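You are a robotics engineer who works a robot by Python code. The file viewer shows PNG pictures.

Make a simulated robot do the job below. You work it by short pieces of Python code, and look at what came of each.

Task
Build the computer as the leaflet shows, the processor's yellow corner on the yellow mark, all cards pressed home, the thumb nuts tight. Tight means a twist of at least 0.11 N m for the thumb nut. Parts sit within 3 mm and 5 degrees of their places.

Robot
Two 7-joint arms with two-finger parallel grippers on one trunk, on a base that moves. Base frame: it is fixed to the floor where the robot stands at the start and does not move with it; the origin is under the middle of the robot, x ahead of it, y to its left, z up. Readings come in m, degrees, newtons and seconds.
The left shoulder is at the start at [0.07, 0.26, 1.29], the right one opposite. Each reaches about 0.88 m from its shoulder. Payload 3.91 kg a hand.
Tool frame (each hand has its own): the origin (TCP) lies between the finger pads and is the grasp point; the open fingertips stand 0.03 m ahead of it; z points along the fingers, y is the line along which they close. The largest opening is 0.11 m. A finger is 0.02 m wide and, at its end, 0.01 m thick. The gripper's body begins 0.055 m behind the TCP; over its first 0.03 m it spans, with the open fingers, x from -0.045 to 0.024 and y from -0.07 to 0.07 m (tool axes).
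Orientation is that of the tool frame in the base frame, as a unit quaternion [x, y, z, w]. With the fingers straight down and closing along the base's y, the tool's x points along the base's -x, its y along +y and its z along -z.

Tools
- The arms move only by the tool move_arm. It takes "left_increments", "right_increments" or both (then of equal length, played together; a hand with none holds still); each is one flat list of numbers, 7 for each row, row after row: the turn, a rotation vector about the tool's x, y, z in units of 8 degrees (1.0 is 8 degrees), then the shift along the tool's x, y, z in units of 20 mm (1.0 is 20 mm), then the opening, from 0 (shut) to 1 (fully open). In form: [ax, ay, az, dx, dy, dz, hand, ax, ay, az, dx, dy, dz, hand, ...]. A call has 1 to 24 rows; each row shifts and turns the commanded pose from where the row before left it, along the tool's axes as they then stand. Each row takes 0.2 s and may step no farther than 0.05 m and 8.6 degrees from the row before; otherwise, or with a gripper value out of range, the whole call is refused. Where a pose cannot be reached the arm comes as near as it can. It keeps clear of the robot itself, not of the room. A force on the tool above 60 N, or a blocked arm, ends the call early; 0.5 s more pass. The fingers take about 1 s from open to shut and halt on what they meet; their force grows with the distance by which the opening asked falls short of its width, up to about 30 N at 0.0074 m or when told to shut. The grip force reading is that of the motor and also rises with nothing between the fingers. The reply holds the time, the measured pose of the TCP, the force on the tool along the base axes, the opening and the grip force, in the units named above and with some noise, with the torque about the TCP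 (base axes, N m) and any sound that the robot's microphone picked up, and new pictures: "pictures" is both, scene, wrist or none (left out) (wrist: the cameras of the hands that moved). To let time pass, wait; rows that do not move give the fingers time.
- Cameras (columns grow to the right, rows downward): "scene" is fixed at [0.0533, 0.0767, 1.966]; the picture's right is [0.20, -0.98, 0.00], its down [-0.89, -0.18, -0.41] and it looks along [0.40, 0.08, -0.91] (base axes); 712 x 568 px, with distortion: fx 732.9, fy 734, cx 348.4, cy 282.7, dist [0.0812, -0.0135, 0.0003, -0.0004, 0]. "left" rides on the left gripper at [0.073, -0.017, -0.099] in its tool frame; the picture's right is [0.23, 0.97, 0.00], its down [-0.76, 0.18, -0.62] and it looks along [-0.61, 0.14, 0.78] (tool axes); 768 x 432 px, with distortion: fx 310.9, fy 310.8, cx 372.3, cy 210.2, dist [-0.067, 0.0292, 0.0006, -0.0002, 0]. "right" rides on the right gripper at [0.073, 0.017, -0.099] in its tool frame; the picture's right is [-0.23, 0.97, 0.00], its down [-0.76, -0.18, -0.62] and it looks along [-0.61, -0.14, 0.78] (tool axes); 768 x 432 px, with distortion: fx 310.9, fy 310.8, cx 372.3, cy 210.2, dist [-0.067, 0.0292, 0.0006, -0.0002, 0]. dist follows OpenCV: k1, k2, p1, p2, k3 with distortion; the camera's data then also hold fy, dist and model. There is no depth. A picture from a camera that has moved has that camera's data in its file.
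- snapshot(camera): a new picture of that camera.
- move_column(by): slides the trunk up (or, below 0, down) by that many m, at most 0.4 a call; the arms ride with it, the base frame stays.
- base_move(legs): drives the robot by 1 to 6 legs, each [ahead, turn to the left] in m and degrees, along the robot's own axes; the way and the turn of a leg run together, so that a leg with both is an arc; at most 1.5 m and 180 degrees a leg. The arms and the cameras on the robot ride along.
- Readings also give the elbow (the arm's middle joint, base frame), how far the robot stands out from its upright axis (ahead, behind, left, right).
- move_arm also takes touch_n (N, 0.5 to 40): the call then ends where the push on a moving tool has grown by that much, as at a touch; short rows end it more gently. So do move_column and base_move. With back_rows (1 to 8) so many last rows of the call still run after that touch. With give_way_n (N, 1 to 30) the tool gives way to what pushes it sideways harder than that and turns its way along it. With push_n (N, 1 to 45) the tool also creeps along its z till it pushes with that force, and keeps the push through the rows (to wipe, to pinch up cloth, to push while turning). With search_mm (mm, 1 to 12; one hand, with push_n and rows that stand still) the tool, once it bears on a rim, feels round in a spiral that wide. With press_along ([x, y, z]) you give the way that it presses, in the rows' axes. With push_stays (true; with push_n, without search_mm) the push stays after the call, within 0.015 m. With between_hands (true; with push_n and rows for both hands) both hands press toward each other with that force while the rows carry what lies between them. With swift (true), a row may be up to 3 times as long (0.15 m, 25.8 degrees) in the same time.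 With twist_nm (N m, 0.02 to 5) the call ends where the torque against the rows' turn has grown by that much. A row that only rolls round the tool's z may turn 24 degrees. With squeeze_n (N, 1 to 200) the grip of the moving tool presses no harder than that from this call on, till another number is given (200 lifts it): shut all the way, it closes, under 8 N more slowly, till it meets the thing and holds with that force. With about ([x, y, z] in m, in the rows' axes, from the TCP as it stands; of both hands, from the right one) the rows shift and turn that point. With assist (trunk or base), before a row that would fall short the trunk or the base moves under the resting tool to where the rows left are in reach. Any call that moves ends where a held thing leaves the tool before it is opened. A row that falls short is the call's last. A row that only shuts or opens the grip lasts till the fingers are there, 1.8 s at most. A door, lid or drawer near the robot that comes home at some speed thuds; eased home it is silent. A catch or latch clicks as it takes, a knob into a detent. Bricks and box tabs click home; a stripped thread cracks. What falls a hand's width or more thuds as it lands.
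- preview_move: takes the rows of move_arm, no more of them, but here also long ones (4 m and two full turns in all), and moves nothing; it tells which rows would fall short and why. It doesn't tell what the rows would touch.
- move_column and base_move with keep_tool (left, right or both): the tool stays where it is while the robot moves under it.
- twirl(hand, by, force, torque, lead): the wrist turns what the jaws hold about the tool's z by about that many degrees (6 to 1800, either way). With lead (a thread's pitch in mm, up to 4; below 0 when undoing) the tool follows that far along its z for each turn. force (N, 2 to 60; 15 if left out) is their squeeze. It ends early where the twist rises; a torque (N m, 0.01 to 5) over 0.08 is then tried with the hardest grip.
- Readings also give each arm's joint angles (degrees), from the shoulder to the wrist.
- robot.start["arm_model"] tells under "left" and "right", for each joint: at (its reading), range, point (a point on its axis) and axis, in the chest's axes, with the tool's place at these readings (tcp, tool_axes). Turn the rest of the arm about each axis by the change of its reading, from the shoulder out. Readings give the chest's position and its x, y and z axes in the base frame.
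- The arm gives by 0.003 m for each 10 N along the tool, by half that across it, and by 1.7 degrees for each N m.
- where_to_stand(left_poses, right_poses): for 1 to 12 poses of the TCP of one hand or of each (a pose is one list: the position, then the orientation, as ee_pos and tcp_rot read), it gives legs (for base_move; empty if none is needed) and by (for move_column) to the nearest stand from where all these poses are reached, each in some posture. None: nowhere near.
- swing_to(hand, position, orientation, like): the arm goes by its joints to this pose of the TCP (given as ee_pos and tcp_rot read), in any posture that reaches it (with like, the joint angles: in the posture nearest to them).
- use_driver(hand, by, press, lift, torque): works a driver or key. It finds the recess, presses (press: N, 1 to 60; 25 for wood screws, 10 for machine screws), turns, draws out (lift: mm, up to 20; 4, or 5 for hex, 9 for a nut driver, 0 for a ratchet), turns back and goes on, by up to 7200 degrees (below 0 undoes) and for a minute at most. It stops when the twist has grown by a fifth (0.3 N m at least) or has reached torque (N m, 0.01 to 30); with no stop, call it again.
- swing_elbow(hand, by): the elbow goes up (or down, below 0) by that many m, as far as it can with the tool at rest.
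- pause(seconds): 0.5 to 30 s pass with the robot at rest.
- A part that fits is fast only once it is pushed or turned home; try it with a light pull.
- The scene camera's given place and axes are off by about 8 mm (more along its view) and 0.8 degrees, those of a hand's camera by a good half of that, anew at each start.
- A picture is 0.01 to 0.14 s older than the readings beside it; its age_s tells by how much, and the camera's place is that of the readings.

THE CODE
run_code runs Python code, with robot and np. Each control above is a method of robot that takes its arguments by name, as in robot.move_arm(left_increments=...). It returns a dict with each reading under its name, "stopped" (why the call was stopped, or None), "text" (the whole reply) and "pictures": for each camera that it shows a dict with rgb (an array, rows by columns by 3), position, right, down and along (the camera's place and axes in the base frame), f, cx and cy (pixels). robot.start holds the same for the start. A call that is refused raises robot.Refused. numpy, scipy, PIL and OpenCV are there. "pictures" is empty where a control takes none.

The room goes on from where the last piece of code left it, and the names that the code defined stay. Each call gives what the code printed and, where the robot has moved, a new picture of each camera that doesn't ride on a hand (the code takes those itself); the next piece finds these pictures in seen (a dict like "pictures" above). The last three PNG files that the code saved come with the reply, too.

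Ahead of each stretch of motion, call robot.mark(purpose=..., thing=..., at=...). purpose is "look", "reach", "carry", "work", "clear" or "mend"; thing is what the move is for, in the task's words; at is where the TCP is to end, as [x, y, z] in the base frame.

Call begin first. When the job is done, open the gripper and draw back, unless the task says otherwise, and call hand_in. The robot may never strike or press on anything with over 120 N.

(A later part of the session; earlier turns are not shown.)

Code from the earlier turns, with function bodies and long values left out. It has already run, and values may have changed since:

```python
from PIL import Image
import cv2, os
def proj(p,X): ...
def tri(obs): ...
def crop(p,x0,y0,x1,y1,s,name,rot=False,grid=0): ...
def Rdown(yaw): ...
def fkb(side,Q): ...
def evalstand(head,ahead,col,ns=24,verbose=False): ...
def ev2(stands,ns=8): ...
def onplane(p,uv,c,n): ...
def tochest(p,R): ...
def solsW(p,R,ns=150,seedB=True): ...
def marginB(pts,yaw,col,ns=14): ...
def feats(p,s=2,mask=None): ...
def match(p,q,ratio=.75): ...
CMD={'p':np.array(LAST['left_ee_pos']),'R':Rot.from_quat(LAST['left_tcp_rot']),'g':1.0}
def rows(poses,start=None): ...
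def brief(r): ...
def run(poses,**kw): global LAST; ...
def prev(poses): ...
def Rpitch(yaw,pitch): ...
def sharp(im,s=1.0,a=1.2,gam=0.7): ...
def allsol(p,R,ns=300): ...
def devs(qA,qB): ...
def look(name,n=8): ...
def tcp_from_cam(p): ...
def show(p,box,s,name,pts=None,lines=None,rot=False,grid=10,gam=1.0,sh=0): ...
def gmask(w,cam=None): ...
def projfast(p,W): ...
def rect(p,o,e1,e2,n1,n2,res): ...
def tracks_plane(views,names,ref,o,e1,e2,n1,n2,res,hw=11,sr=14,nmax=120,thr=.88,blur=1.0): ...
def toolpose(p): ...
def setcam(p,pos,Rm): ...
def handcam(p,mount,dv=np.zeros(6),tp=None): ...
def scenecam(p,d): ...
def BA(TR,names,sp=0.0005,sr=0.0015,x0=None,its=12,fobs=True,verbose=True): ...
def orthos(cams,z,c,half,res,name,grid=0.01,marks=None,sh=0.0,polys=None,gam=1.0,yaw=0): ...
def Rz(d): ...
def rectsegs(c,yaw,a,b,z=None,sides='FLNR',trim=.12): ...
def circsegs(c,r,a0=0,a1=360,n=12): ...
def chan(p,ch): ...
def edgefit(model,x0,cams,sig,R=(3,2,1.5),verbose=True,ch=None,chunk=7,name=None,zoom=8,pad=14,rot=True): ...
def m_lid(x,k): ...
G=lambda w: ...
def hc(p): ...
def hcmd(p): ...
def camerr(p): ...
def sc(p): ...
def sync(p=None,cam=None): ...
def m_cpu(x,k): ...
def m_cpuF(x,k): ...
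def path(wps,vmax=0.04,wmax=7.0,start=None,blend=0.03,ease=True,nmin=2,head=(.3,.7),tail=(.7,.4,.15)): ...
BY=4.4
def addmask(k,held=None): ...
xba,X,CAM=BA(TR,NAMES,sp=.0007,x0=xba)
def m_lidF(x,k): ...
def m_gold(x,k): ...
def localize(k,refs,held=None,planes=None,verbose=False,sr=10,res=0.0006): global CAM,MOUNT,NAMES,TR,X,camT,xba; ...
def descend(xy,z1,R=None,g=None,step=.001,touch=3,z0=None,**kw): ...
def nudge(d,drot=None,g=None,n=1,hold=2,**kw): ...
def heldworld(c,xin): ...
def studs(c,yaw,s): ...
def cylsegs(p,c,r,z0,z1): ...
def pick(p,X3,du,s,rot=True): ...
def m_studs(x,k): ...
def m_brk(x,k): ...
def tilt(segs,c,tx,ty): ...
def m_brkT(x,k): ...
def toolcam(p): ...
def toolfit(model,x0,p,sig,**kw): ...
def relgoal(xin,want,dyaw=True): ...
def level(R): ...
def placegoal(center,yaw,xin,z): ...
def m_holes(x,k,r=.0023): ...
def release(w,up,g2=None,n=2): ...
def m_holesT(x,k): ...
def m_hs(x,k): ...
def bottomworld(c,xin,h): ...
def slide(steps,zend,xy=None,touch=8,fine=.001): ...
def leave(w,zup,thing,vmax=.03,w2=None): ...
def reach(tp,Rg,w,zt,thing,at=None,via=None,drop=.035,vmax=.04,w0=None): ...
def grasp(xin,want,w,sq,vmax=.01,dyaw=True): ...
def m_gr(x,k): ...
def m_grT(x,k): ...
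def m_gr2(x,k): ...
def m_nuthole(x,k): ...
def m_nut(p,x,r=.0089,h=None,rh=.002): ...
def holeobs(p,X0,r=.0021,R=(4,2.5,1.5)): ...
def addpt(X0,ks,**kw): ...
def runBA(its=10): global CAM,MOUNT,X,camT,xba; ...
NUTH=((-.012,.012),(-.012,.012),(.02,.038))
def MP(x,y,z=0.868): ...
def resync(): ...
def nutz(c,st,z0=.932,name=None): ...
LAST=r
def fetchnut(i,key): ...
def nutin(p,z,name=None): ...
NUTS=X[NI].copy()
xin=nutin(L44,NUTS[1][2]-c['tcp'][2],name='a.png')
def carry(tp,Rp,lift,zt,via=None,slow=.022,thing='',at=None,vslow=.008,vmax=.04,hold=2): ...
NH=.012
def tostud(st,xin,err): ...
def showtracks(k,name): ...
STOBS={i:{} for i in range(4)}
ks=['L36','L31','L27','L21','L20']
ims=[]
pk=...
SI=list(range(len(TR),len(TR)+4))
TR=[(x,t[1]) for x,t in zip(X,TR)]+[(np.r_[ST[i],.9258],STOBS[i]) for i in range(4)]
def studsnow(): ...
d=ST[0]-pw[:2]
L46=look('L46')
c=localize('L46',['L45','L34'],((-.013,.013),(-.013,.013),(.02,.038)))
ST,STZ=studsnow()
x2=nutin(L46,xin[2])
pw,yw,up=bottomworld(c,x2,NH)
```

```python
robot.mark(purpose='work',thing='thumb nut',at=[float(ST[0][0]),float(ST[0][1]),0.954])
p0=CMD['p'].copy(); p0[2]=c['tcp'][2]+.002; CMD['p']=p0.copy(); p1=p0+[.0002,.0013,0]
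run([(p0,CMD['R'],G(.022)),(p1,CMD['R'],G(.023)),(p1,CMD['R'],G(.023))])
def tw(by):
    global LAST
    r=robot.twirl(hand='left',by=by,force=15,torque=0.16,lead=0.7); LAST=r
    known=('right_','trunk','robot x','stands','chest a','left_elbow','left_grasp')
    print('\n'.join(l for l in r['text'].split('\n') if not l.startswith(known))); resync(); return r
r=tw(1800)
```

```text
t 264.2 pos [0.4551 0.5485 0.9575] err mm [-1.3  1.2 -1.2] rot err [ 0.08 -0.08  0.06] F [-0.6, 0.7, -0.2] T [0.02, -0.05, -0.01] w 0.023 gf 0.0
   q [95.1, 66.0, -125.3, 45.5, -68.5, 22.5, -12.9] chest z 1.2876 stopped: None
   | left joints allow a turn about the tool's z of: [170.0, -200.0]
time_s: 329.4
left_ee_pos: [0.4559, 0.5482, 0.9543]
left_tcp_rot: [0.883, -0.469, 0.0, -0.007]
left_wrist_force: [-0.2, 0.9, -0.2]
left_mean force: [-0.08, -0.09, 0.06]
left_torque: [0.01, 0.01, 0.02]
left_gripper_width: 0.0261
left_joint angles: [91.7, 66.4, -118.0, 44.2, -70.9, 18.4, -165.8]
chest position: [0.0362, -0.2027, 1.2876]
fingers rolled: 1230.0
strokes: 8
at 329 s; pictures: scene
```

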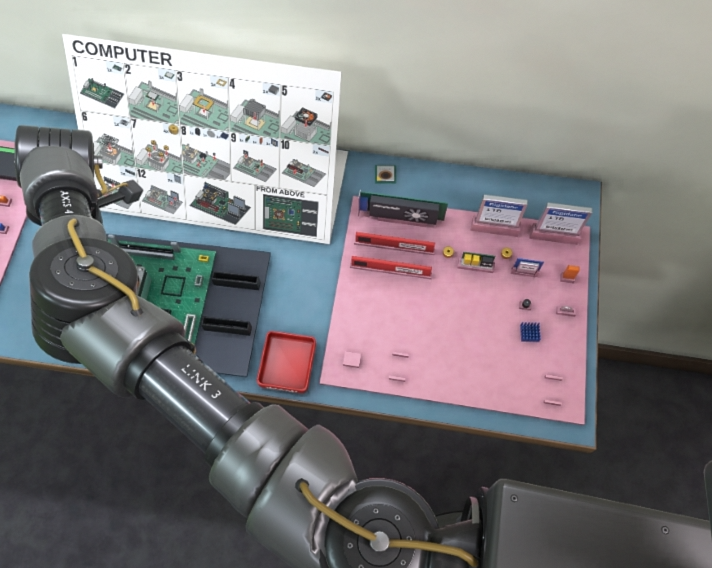

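```python
r=tw(900)
L47=look('L47'); camerr(L47)
crop(L47,100,0,668,300,2.5,'a.png',rot=True)
```

```text
time_s: 384.4
left_ee_pos: [0.4561, 0.5479, 0.9519]
left_tcp_rot: [0.69, 0.723, 0.006, -0.003]
left_wrist_force: [-0.1, -0.4, 0.1]
left_mean force: [-0.02, 0.05, 0.23]
left_torque: [0.01, -0.01, -0.02]
left_gripper_width: 0.0261
left_joint angles: [74.3, 64.9, -75.5, 31.0, -83.8, -4.0, -33.0]
chest position: [0.0362, -0.2026, 1.2876]
fingers rolled: 626.0
strokes: 6
stopped: the twist at the wrist rose to the torque asked for
cam-derived tcp err mm [-1.11  0.81  0.61] rot [ 0.12  0.03 -0.12]
at 384 s; pictures: scene, a.png
```

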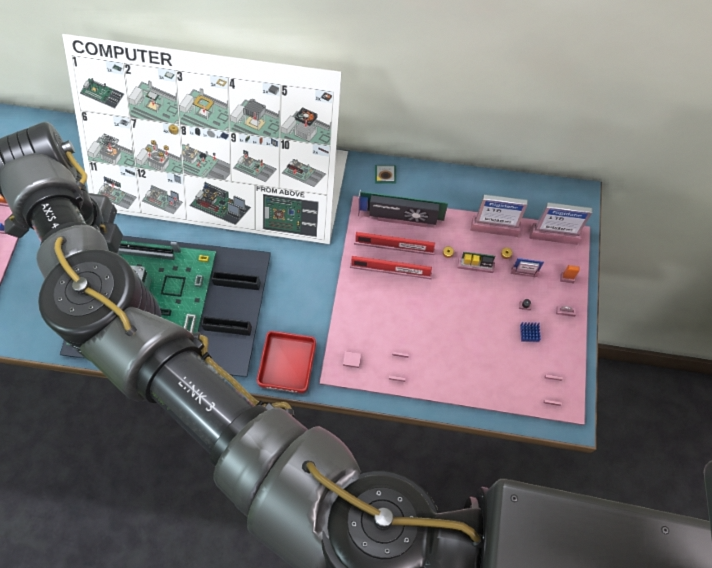

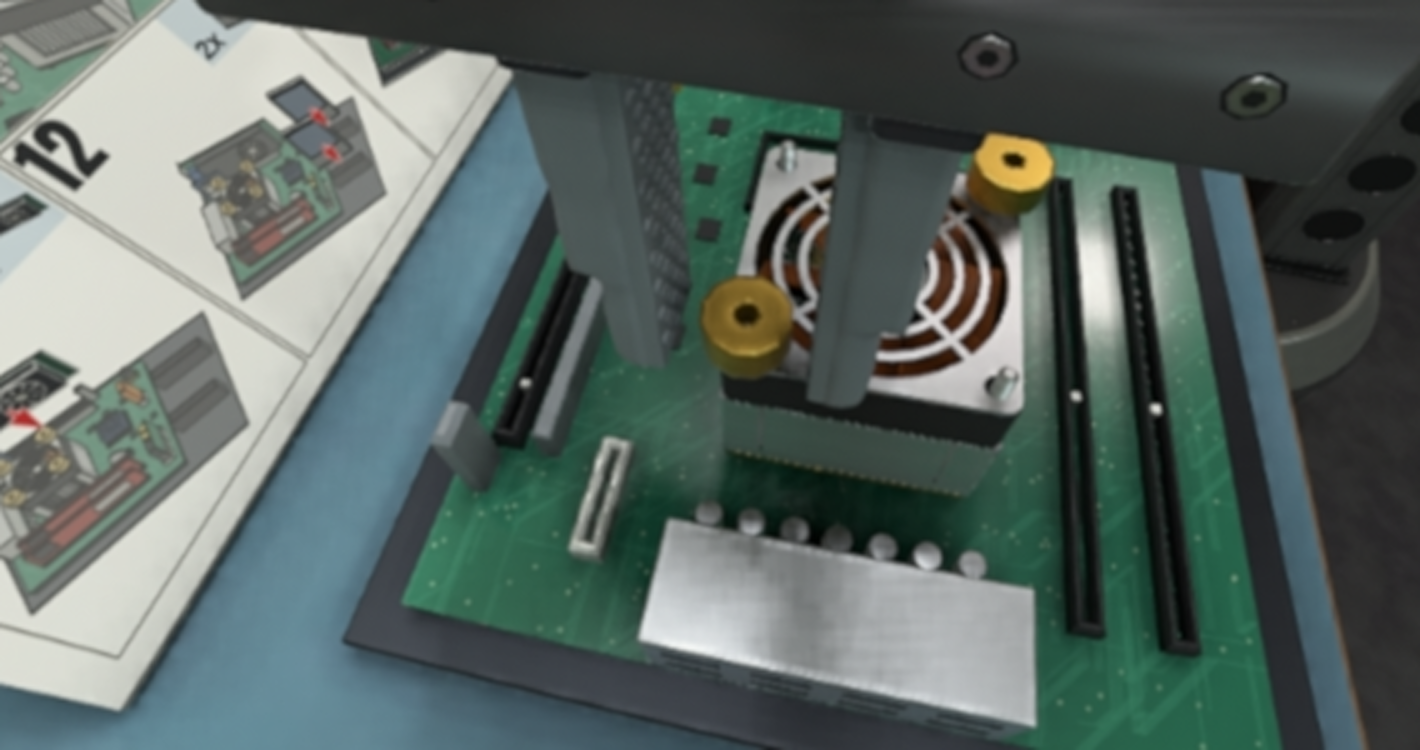

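```python
c=localize('L47',['L46','L45','L34'],((-.013,.013),(-.013,.013),(.02,.038))); ST,STZ=studsnow()
nutz(c,ST[0],.930); nutz(c,ST[3],.930)
sync(L47,cam=c)
def fetchnut(i,key):
    p0=CMD['p'].copy(); Rg=Rdown(-90+BY); tp=np.r_[NUTS[i][:2],.908]-np.array([0,0,.002])
    d=tp[:2]-p0[:2]; d/=np.linalg.norm(d)
    W=[(np.r_[p0[:2],.982],level(CMD['R']),G(.028)),(np.r_[p0[:2]+d*.04,.99],None,G(.03)),(np.r_[tp[:2]-d*.05,.975],Rg,G(.03)),(tp+[0,0,.04],Rg,G(.03)),(tp+[0,0,.012],Rg,G(.03))]
    ps=path(W,blend=.015,wmax=8,tail=(.7,.45),vmax=.045); ps+=[(tp+[0,0,dz],Rg,G(.03)) for dz in (.005,.001,0,0)]
    r=prev(ps)
    if 'every row' not in r['text']: return None
    robot.mark(purpose='reach',thing='thumb nut',at=[float(NUTS[i][0]),float(NUTS[i][1]),.891])
    run(ps); p=look(key); camerr(p); addmask(key); return p
p=fetchnut(2,'L48')
if p is not None:
    c=localize('L48',['L37','L23','L43'],NUTH,planes=MP(.62,0.0,.868),res=.0005,sr=12)
    xin=nutin(p,NUTS[2][2]-c['tcp'][2],name='b.png'); crop(p,100,0,668,300,2.5,'a.png',rot=True)
```

```text
L47 47 tracks; tcp [0.4557 0.5489 0.9522] err to cmd [-0.37  0.96  0.3 ] [ 0.1  -0.01 -0.12] mount [ 3.38  0.11 -4.01]
fit [0.4552 0.5482 0.9304] sd [0.0001 0.     0.0001] n 12 med px 0.22
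fit [0.4096 0.4945 0.9296] sd [0.0001 0.     0.0001] n 14 med px 0.53
sync shift mm [-0.37  0.96  0.3 ] [ 0.1  -0.01 -0.12]
20 rows: every row is in reach
t 388.7 pos [0.6173 0.0231 0.9083] err mm [ 2.  -1.6  2.3] rot err [ 0.08 -0.08 -0.19] F [1.3, 0.6, -0.7] T [-0.01, 0.01, -0.02] w 0.0303 gf 0.0
   q [89.1, 21.3, -114.6, 77.3, -65.5, 4.4, 60.7] chest z 1.2873 stopped: None
   | left joints allow a turn about the tool's z of: [250.0, -120.0]
cam-derived tcp err mm [0.63 0.82 1.84] rot [ 0.2   0.02 -0.2 ]
L48 12 tracks; tcp [0.6161 0.0248 0.9081] err to cmd [0.79 0.18 2.14] [ 0.19  0.02 -0.21] mount [ 3.36  0.1  -4.05]
fit [-0.001   0.0004 -0.0406] sd [0.0001 0.0001 0.    ] n 8 med px 0.31
at 389 s; pictures: scene, b.png, a.png
```

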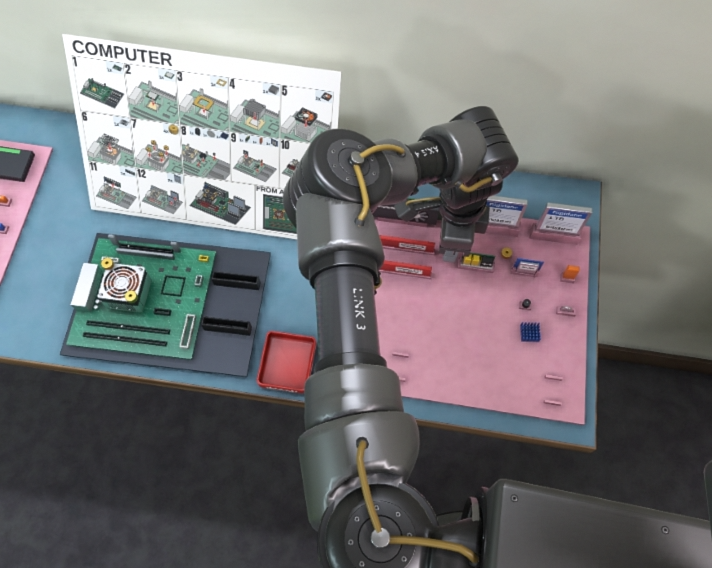

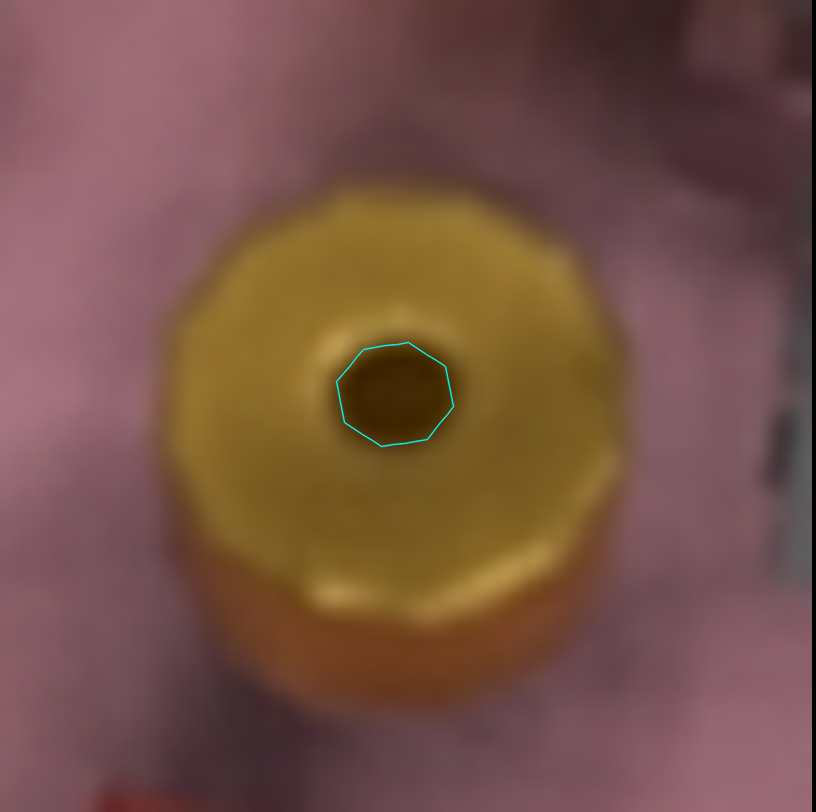

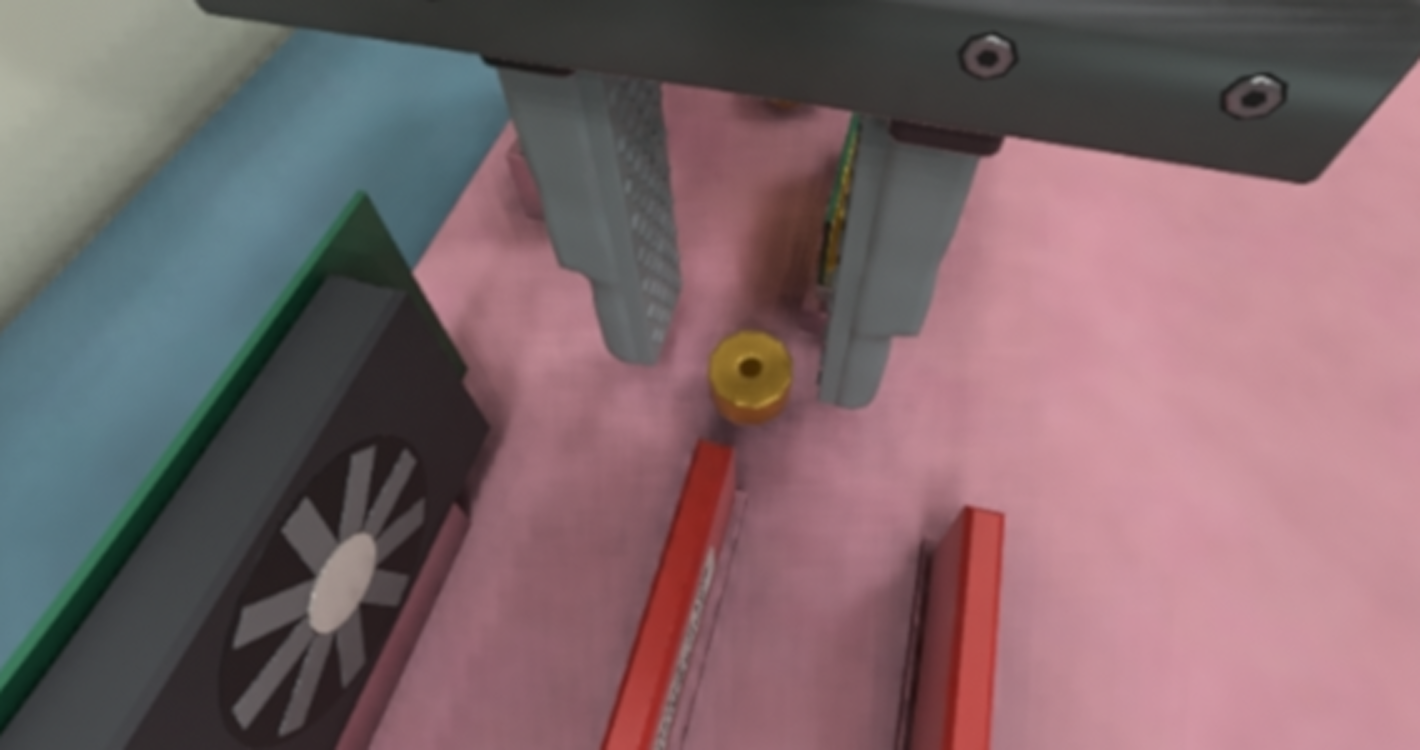

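```python
orthos([CAM['S'],CAM['L1']],0.93,(0.66,-0.09),(0.05,0.11),0.0003,'a.png',sh=1,grid=.02)
show(CAM['S'],(465,185,600,250),10,'b.png',sh=1)
show(CAM['L1'],(20,70,230,160),7,'c.png',sh=1,rot=True);
```

```text
at 389 s; pictures: a.png, b.png, c.png
```

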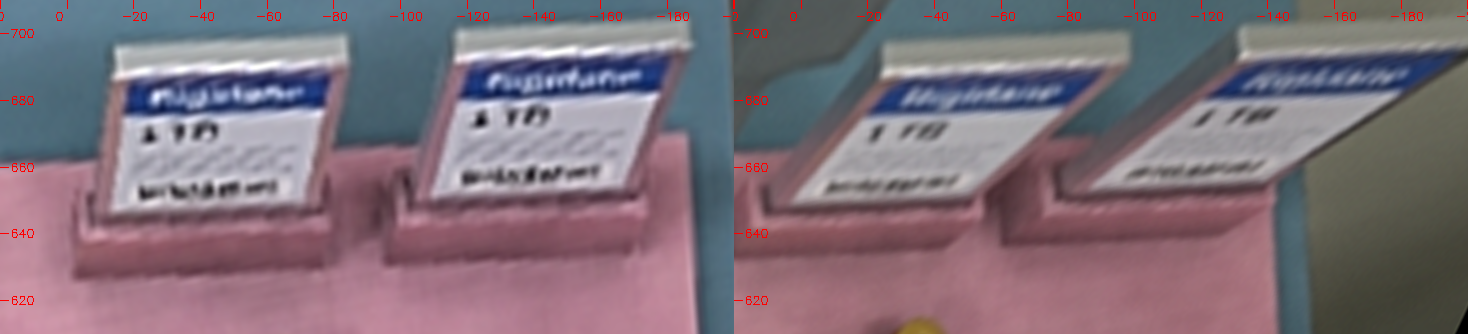

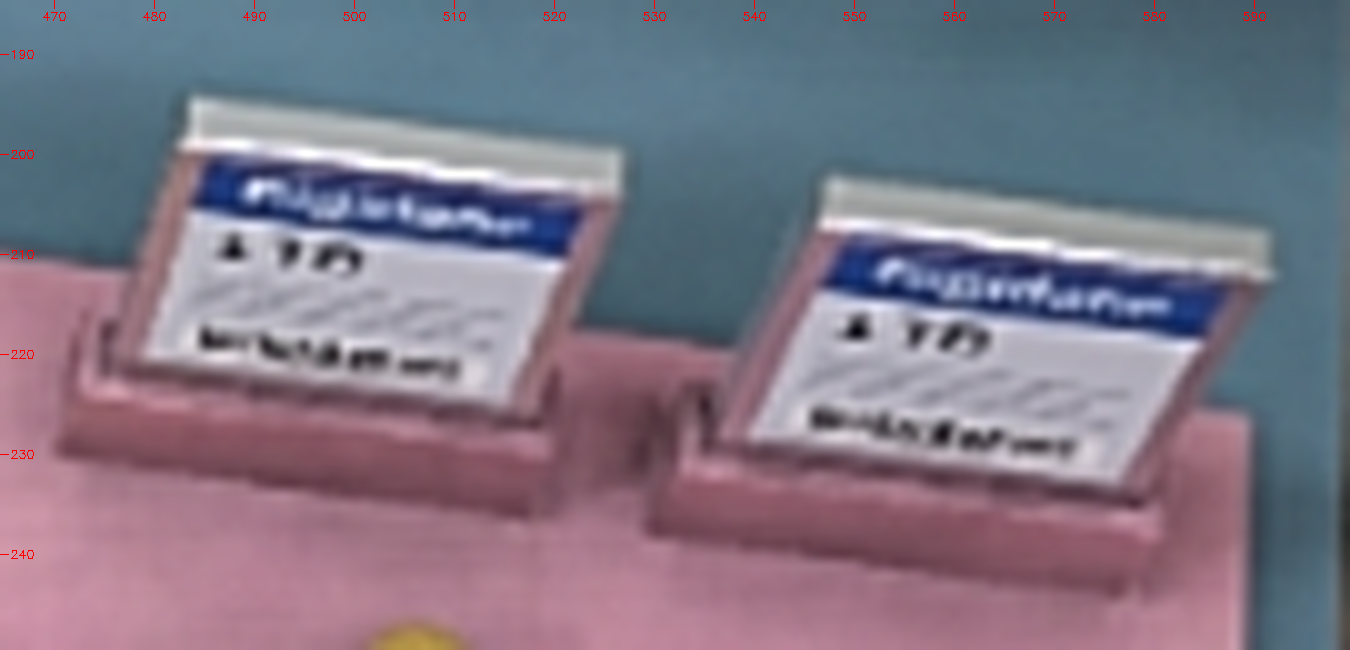

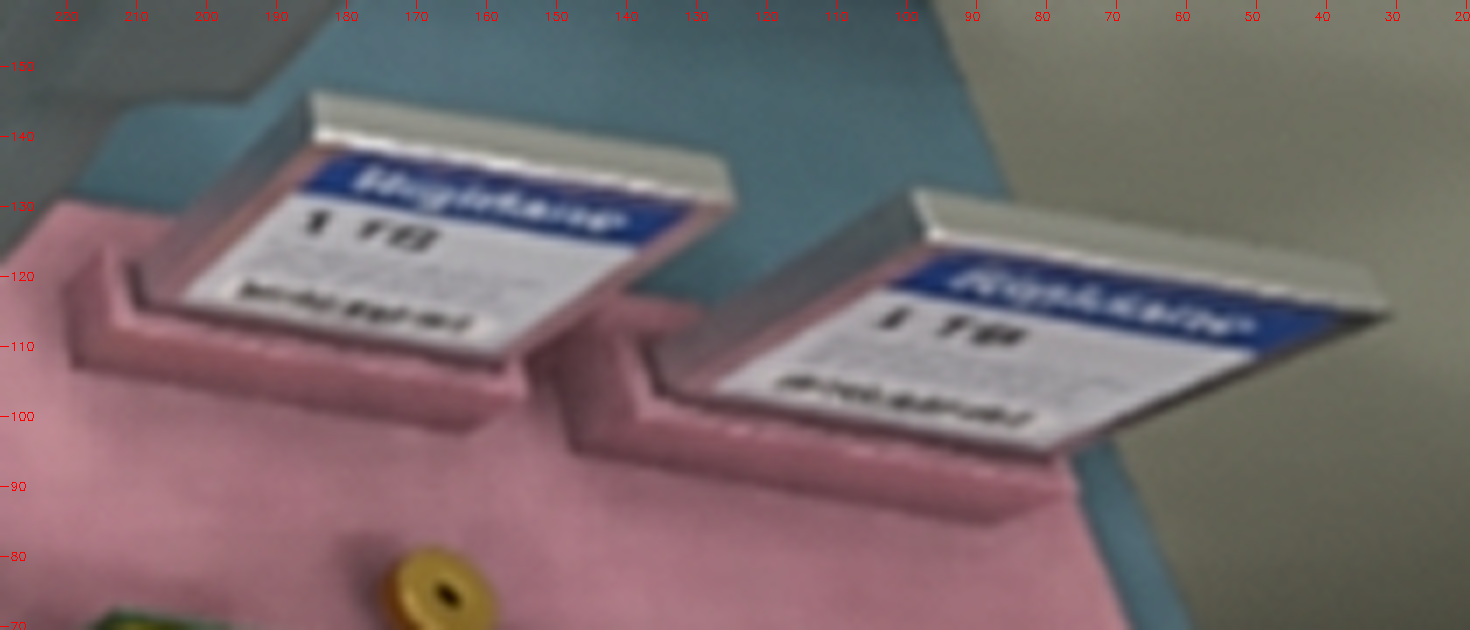

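```python
for nm,a,b in [('ssd1 FL',(483.3,194.2),(185.2,146.5)),('ssd1 FR',(526.8,199.5),(126.3,137)),('ssd1 NL',(482.3,199.5),(184.5,139)),('ssd1 NR',(526.5,204.5),(124.5,130)),('ssd2 FL',(547.3,202.2),(99,132.5)),('ssd2 NR',(591.8,212.5),(30.5,114.3)),('hold1 NL',(472.5,222.8),(213.5,113.5))]:
    print(nm,*tri([(CAM['S'],a),(CAM['L1'],b)]))
```

```text
ssd1 FL [ 0.6818 -0.012   0.9534] [array([ 0. , -0.1]), array([ 0. , -0.2])]
ssd1 FR [ 0.6844 -0.0804  0.9546] [array([ 0., -0.]), array([ 0., -0.])]
ssd1 NL [ 0.6717 -0.0117  0.9532] [array([ 0., -0.]), array([ 0., -0.])]
ssd1 NR [ 0.6759 -0.0811  0.9536] [array([-0.,  0.]), array([-0.,  0.])]
ssd2 FL [ 0.6869 -0.1127  0.9529] [array([ 0., -0.]), array([ 0. , -0.1])]
ssd2 NR [ 0.6813 -0.1821  0.9529] [array([-0. ,  0.1]), array([-0. ,  0.1])]
hold1 NL [ 0.6697 -0.0074  0.8768] [array([-0.1,  0.3]), array([-0.1,  0.4])]
at 389 s; pictures: none, as the robot has not moved
```

```python
xin2=xin.copy(); xin2[3]=12.6
r=grasp(xin2,[0,0,-.024,0],.026,20,vmax=.005)
L49=look('L49'); c=localize('L49',['L48'],NUTH,planes=MP(.62,0.0,.875),res=.0005,sr=14)
xin=nutin(L49,NUTS[2][2]-c['tcp'][2],name='a.png')
assert .015<r['left_gripper_width']<.018
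r=tostud(ST[1],xin,np.array([0,.0003,-.001]))
L50=look('L50'); c=localize('L50',['L36','L45','L39'],((-.013,.013),(-.013,.013),(.02,.038))); ST,STZ=studsnow()
x2=nutin(L50,xin[2]); pw,yw,up=bottomworld(c,x2,NH); print(pw,'off mm',(pw[:2]-ST[1])*1000,'lean',np.degrees(up[:2]))
show(L50,(300,90,505,255),7,'b.png',rot=True,sh=1.5,gam=.7,pts=proj(c,[np.r_[s,z] for s,z in zip(ST,(.930,STZ,STZ,.930))]));
```

```text
t 391.4 pos [0.6158 0.0257 0.8895] err mm [1.5 0.8 0. ] rot err [-0.34  0.11 -0.01] F [-0.4, 0.3, 0.9] T [0.0, -0.01, 0.01] w 0.016 gf 17.9
   q [86.1, 21.7, -112.2, 75.5, -66.0, 2.5, 71.2] chest z 1.2873 stopped: None
   | left joints allow a turn about the tool's z of: [260.0, -110.0]
L49 22 tracks; tcp [0.6151 0.025  0.89  ] err to cmd [0.77 0.   0.56] [-0.23  0.1   0.02] mount [ 3.37  0.11 -4.13]
fit [-0.      0.0007 -0.0224] sd [0.0001 0.0001 0.    ] n 8 med px 0.27
24 rows: every row is in reach
t 396.3 pos [0.4049 0.5425 0.9621] err mm [-1.1 -0.9 -0.2] rot err [0.   0.   0.06] F [0.0, -0.1, 0.4] T [0.0, 0.03, 0.0] w 0.016 gf 17.1
   q [102.5, 76.4, -126.8, 61.1, -69.5, 14.3, -9.8] chest z 1.2924 stopped: None
   | left joints allow a turn about the tool's z of: [160.0, -190.0]
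L50 33 tracks; tcp [0.4049 0.5432 0.9618] err to cmd [-1.1  -0.21 -0.57] [0.06 0.1  0.09] mount [ 3.38  0.1  -4.14]
fit [-0.      0.0006 -0.0224] sd [0.0001 0.0001 0.    ] n 8 med px 0.31
[0.4048 0.5439 0.9273] off mm [-1.1204 -0.4749] lean [ 0.0953 -0.0593]
at 396 s; pictures: scene, a.png, b.png
```

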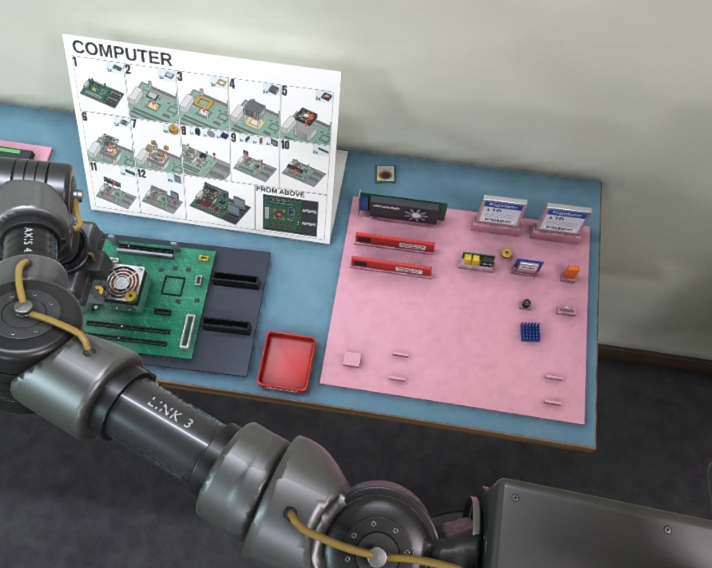

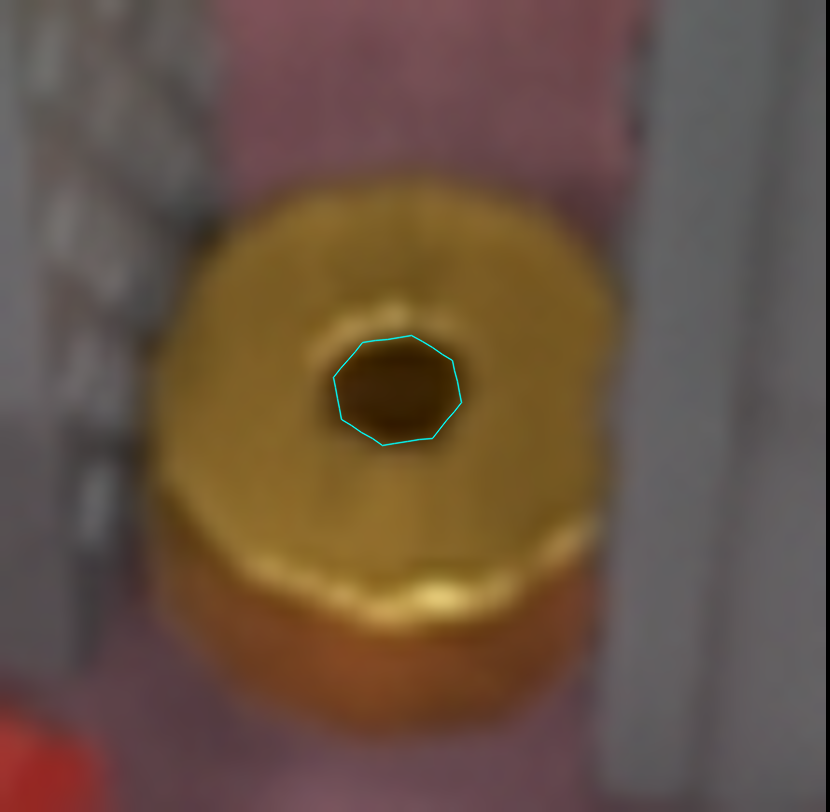

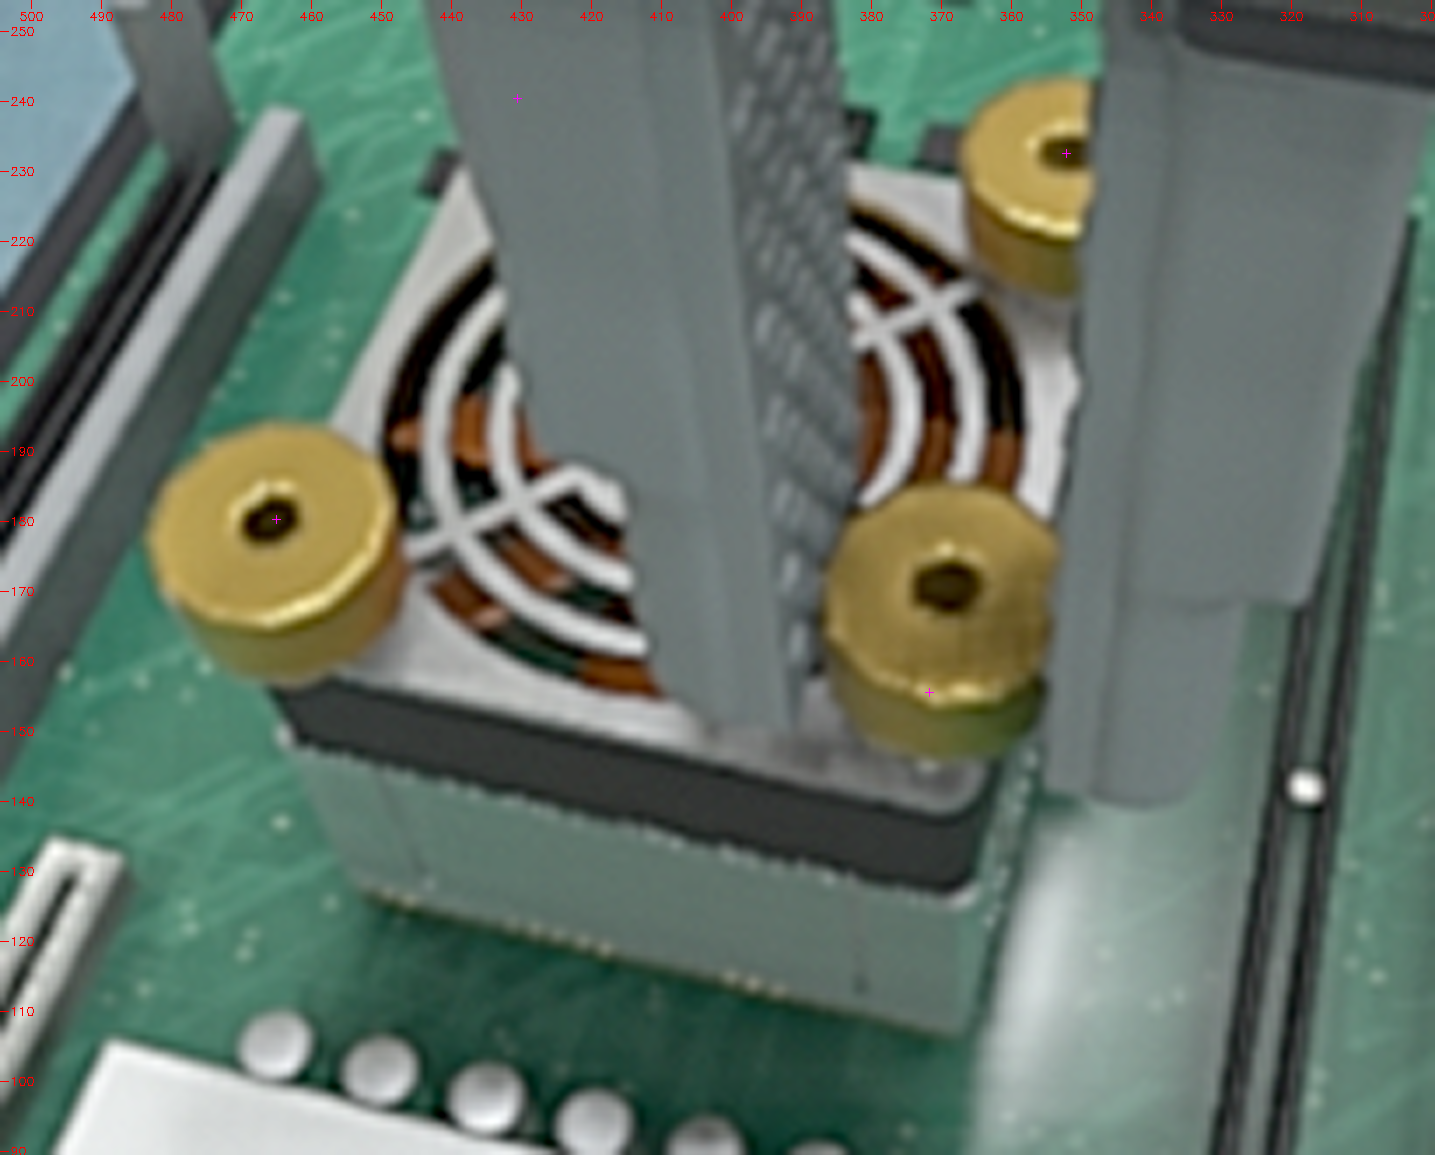

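```python
d=ST[1]-pw[:2]
r=slide([.0002,.0007,.0008,.0008],CMD['p'][2]-.011,xy=CMD['p'][:2]+d*[.95,.8],touch=4,fine=.0007)
L51=look('L51'); c=localize('L51',['L50','L45'],((-.013,.013),(-.013,.013),(.02,.038))); ST,STZ=studsnow()
x2=nutin(L51,xin[2]); pw,yw,up=bottomworld(c,x2,NH); print(pw,'off mm',(pw[:2]-ST[1])*1000,'tool axis off',(c['tcp'][:2]-ST[1])*1000)
```

```text
16 rows
t 398.1 pos [0.4068 0.541  0.9611] err mm [-0.3 -2.8  9.7] rot err [0.   0.   0.06] F [0.8, -0.7, -0.4] T [0.02, 0.01, 0.0] w 0.016 gf 17.3
   q [102.3, 76.2, -126.7, 60.9, -69.5, 14.4, -9.7] chest z 1.2924 stopped: stopped in row 6 (left hand): the force on the tool changed by as much as was asked; the commanded pose now lies on the row's line, as far along as the tool got
   | left joints allow a turn about the tool's z of: [160.0, -190.0]
   | stopped in row 6 (left hand): the force on the tool changed by as much as was asked; the commanded pose now lies on the row's line, as far along as the tool got
L51 56 tracks; tcp [0.4065 0.5426 0.9617] err to cmd [-0.56 -1.13  0.65] [0.03 0.12 0.05] mount [ 3.39  0.1  -4.13]
fit [ 0.      0.0006 -0.0224] sd [0.0001 0.0001 0.    ] n 8 med px 0.33
[0.4064 0.5433 0.9273] off mm [ 0.4544 -0.9787] tool axis off [ 0.5676 -1.6477]
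at 398 s; pictures: scene
```

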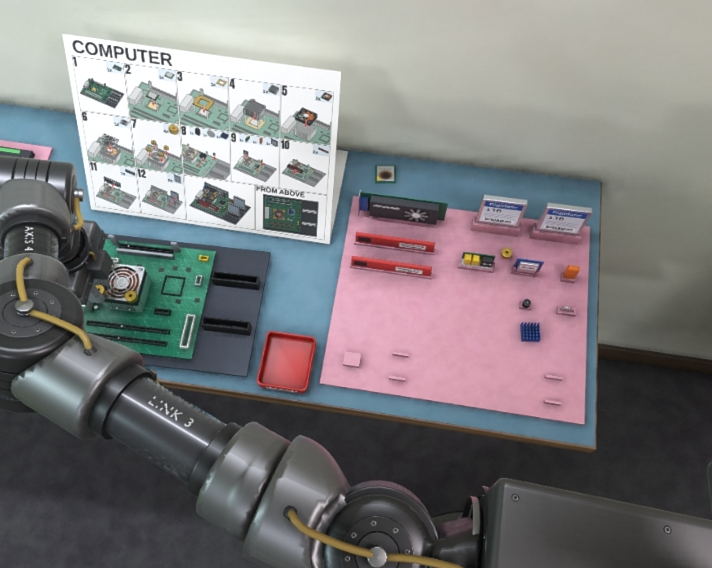

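```python
robot.mark(purpose='mend',thing='thumb nut',at=[float(ST[1][0]),float(ST[1][1]),0.956])
CMD['p'][2]=c['tcp'][2]+.0005; p0=CMD['p'].copy(); xy=p0[:2]+[-.0003,.0008]
ps=[(np.r_[xy,p0[2]+dz],CMD['R'],0) for dz in [.0006,.0006,.0003,0]+list(-np.arange(.0005,.0095,.0006))]
r=run(ps,touch_n=5)
if r['stopped']: CMD['p'][2]=r['left_ee_pos'][2]
L52=look('L52'); c=localize('L52',['L51','L50'],((-.013,.013),(-.013,.013),(.02,.038))); ST,STZ=studsnow()
x2=nutin(L52,xin[2]); pw,yw,up=bottomworld(c,x2,NH); print(pw,'off mm',(pw[:2]-ST[1])*1000,'tool axis off',(c['tcp'][:2]-ST[1])*1000)
```

```text
t 401.1 pos [0.4062 0.5445 0.9573] err mm [-0.6 -0.1  4. ] rot err [-0.01  0.16  0.06] F [-0.5, -0.3, 0.6] T [0.06, 0.03, 0.0] w 0.016 gf 17.2
   q [101.3, 75.9, -126.7, 60.3, -68.6, 14.8, -9.8] chest z 1.2924 stopped: stopped in row 13 (left hand): the force on the tool changed by as much as was asked; the commanded pose now lies on the row's line, as far along as the tool got
   | left joints allow a turn about the tool's z of: [160.0, -190.0]
   | stopped in row 13 (left hand): the force on the tool changed by as much as was asked; the commanded pose now lies on the row's line, as far along as the tool got
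L52 56 tracks; tcp [0.4055 0.5447 0.9569] err to cmd [-1.28  0.17 -0.4 ] [0.06 0.08 0.09] mount [ 3.38  0.09 -4.13]
fit [-0.0001  0.0011 -0.0224] sd [0.0001 0.0001 0.    ] n 8 med px 0.42
[0.4053 0.5459 0.9225] off mm [-0.6598  1.6803] tool axis off [-0.4432  0.5107]
at 401 s; pictures: scene
```

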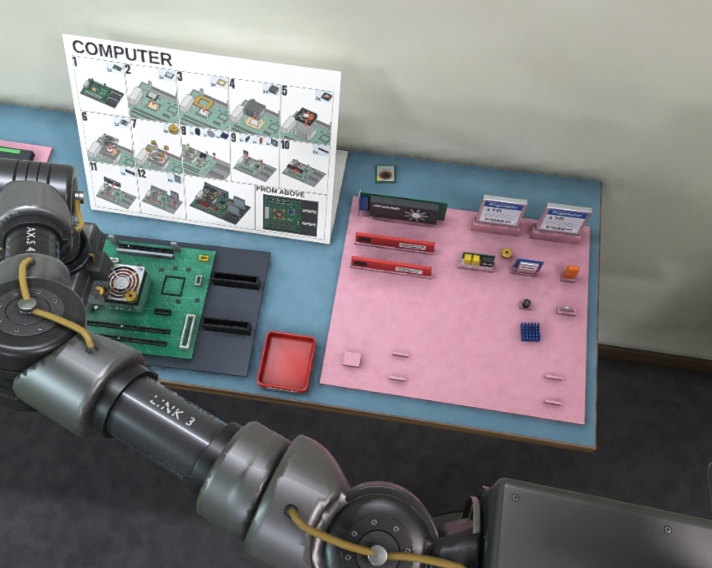

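```python
a=show(L50,(340,130,400,200),10,None,rot=True,sh=1.5,gam=.7); b=show(L52,(340,130,400,200),10,None,rot=True,sh=1.5,gam=.7)
robot.mark(purpose='work',thing='thumb nut',at=[float(ST[1][0]),float(ST[1][1]),0.954])
p0=CMD['p'].copy(); p0[2]=c['tcp'][2]+.0005; CMD['p']=p0.copy(); p1=p0+[.0002,-.0002,.0008]
run([(p0,CMD['R'],G(.022)),(p1,CMD['R'],G(.023)),(p1,CMD['R'],G(.023))])
L53=look('L53'); c=localize('L53',['L52','L50'],((-.013,.013),(-.013,.013),(.02,.038))); ST,STZ=studsnow()
print('tool axis off',(c['tcp'][:2]-ST[1])*1000); nutz(c,ST[1],.9333)
Image.fromarray(np.hstack([a,b,show(L53,(340,130,400,200),10,None,rot=True,sh=1.5,gam=.7)])).save('a.png')
```

```text
t 402.8 pos [0.4067 0.5428 0.9583] err mm [-0.3 -1.6  0.1] rot err [-0.01  0.16  0.06] F [0.2, -0.3, -0.4] T [0.05, 0.0, -0.01] w 0.0227 gf 0.0
   q [101.4, 76.0, -126.6, 60.5, -68.8, 14.6, -9.7] chest z 1.2924 stopped: None
   | left joints allow a turn about the tool's z of: [160.0, -190.0]
L53 55 tracks; tcp [0.4062 0.5439 0.9577] err to cmd [-0.73 -0.47 -0.5 ] [0.1  0.15 0.06] mount [ 3.38  0.1  -4.11]
tool axis off [ 0.2924 -0.3459]
fit [0.4061 0.5443 0.9313] sd [0.0001 0.     0.0001] n 14 med px 0.45
at 403 s; pictures: scene, a.png
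```

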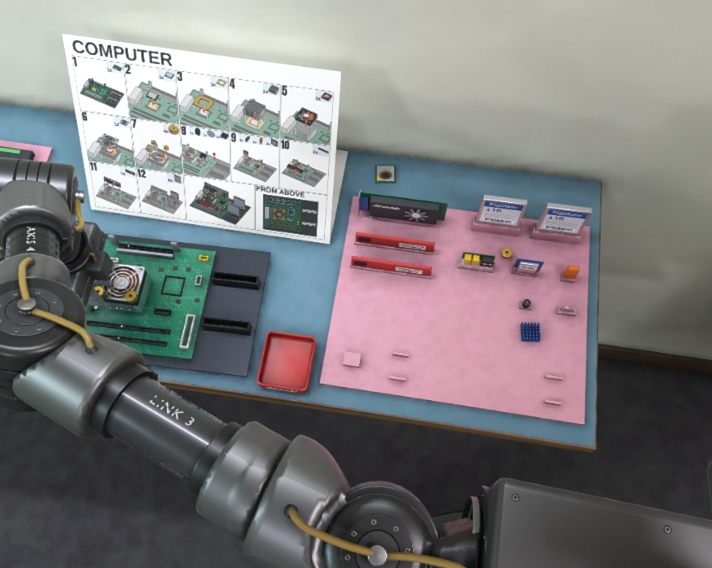

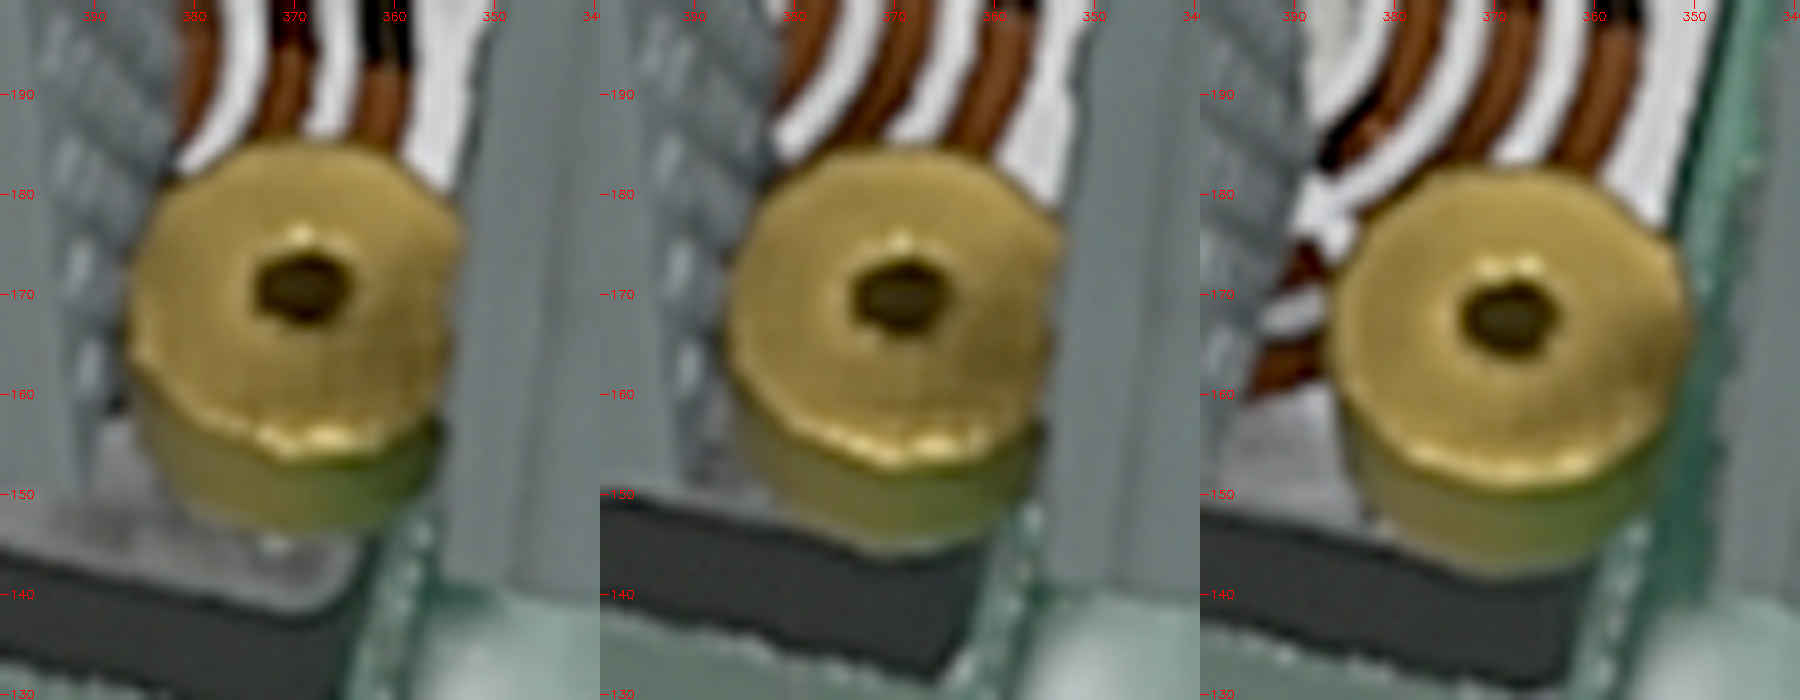

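```python
r=tw(1800)
```

```text
time_s: 468.4
left_ee_pos: [0.405, 0.5434, 0.9549]
left_tcp_rot: [0.92, -0.391, -0.003, -0.005]
left_wrist_force: [-0.4, 0.6, -0.5]
left_mean force: [-0.05, 0.03, 0.4]
left_torque: [-0.01, 0.01, 0.01]
left_gripper_width: 0.0263
left_joint angles: [72.1, 76.9, -81.4, 54.9, -80.4, 1.2, -158.9]
chest position: [0.0348, -0.2023, 1.2924]
fingers rolled: 1220.0
strokes: 8
at 468 s; pictures: scene
```

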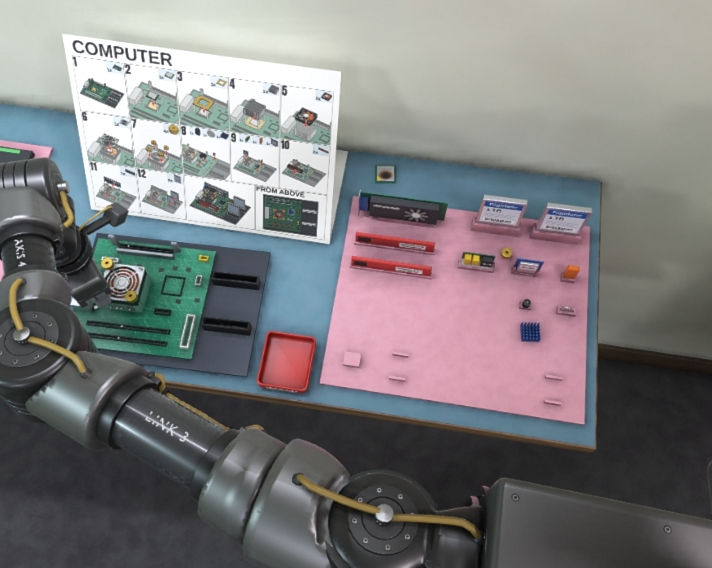

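```python
r=tw(900)
```

```text
time_s: 533.0
left_ee_pos: [0.4066, 0.5446, 0.9508]
left_tcp_rot: [0.973, 0.23, 0.001, -0.002]
left_wrist_force: [0.0, 0.1, -0.4]
left_mean force: [-0.04, 0.14, 0.17]
left_torque: [-0.02, -0.02, -0.01]
left_gripper_width: 0.0269
left_joint angles: [64.8, 75.9, -70.0, 52.0, -82.7, -2.1, -89.1]
chest position: [0.0347, -0.2023, 1.2924]
fingers rolled: 646.0
strokes: 7
stopped: the twist at the wrist rose to the torque asked for
at 533 s; pictures: scene
```

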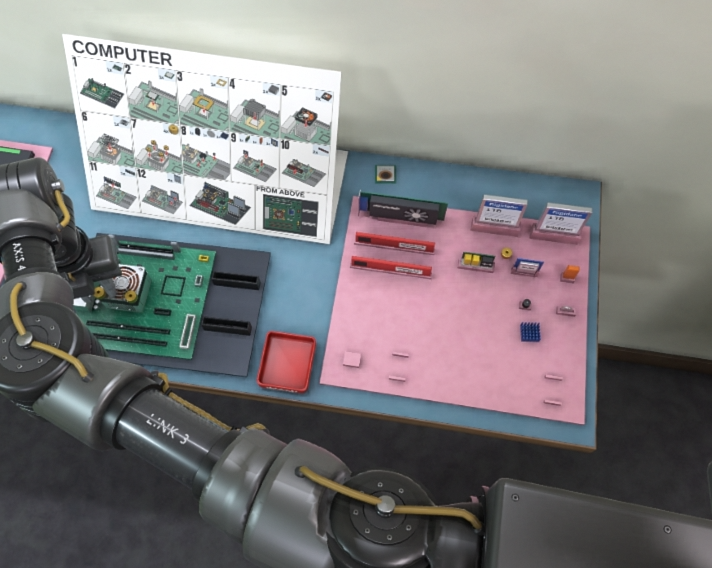

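```python
p=look('L54'); c=localize('L54',['L50','L47','L45','L39'])
print(ST,STZ)
for i in (0,1,3):
    try: print(i,nutz(c,ST[i],.930,name='n%d.png'%i if i==1 else None))
    except Exception as e: print(i,e)
from PIL import Image
Image.fromarray(p['rgb']).save('a.png')
```

```text
L54 2 tracks; tcp [0.4066 0.5465 0.9511] err to cmd [0.05 1.88 0.28] [ 0.12  0.01 -0.12] mount [ 3.37  0.13 -4.11]
[array([0.4558, 0.5481]), array([0.4059, 0.5443]), array([0.4596, 0.4982]), array([0.4098, 0.4944])] 0.9247917017016132
fit [0.4556 0.5481 0.9282] sd [0.0001 0.     0.0002] n 12 med px 0.70
0 [0.4556 0.5481 0.9282]
fit [0.4038 0.5443 0.9258] sd [0.0002 0.     0.0002] n 14 med px 0.40
1 [0.4038 0.5443 0.9258]
fit [0.4092 0.4944 0.9276] sd [0.0002 0.     0.0002] n 8 med px 0.54
3 [0.4092 0.4944 0.9276]
at 533 s; pictures: n1.png, a.png
```

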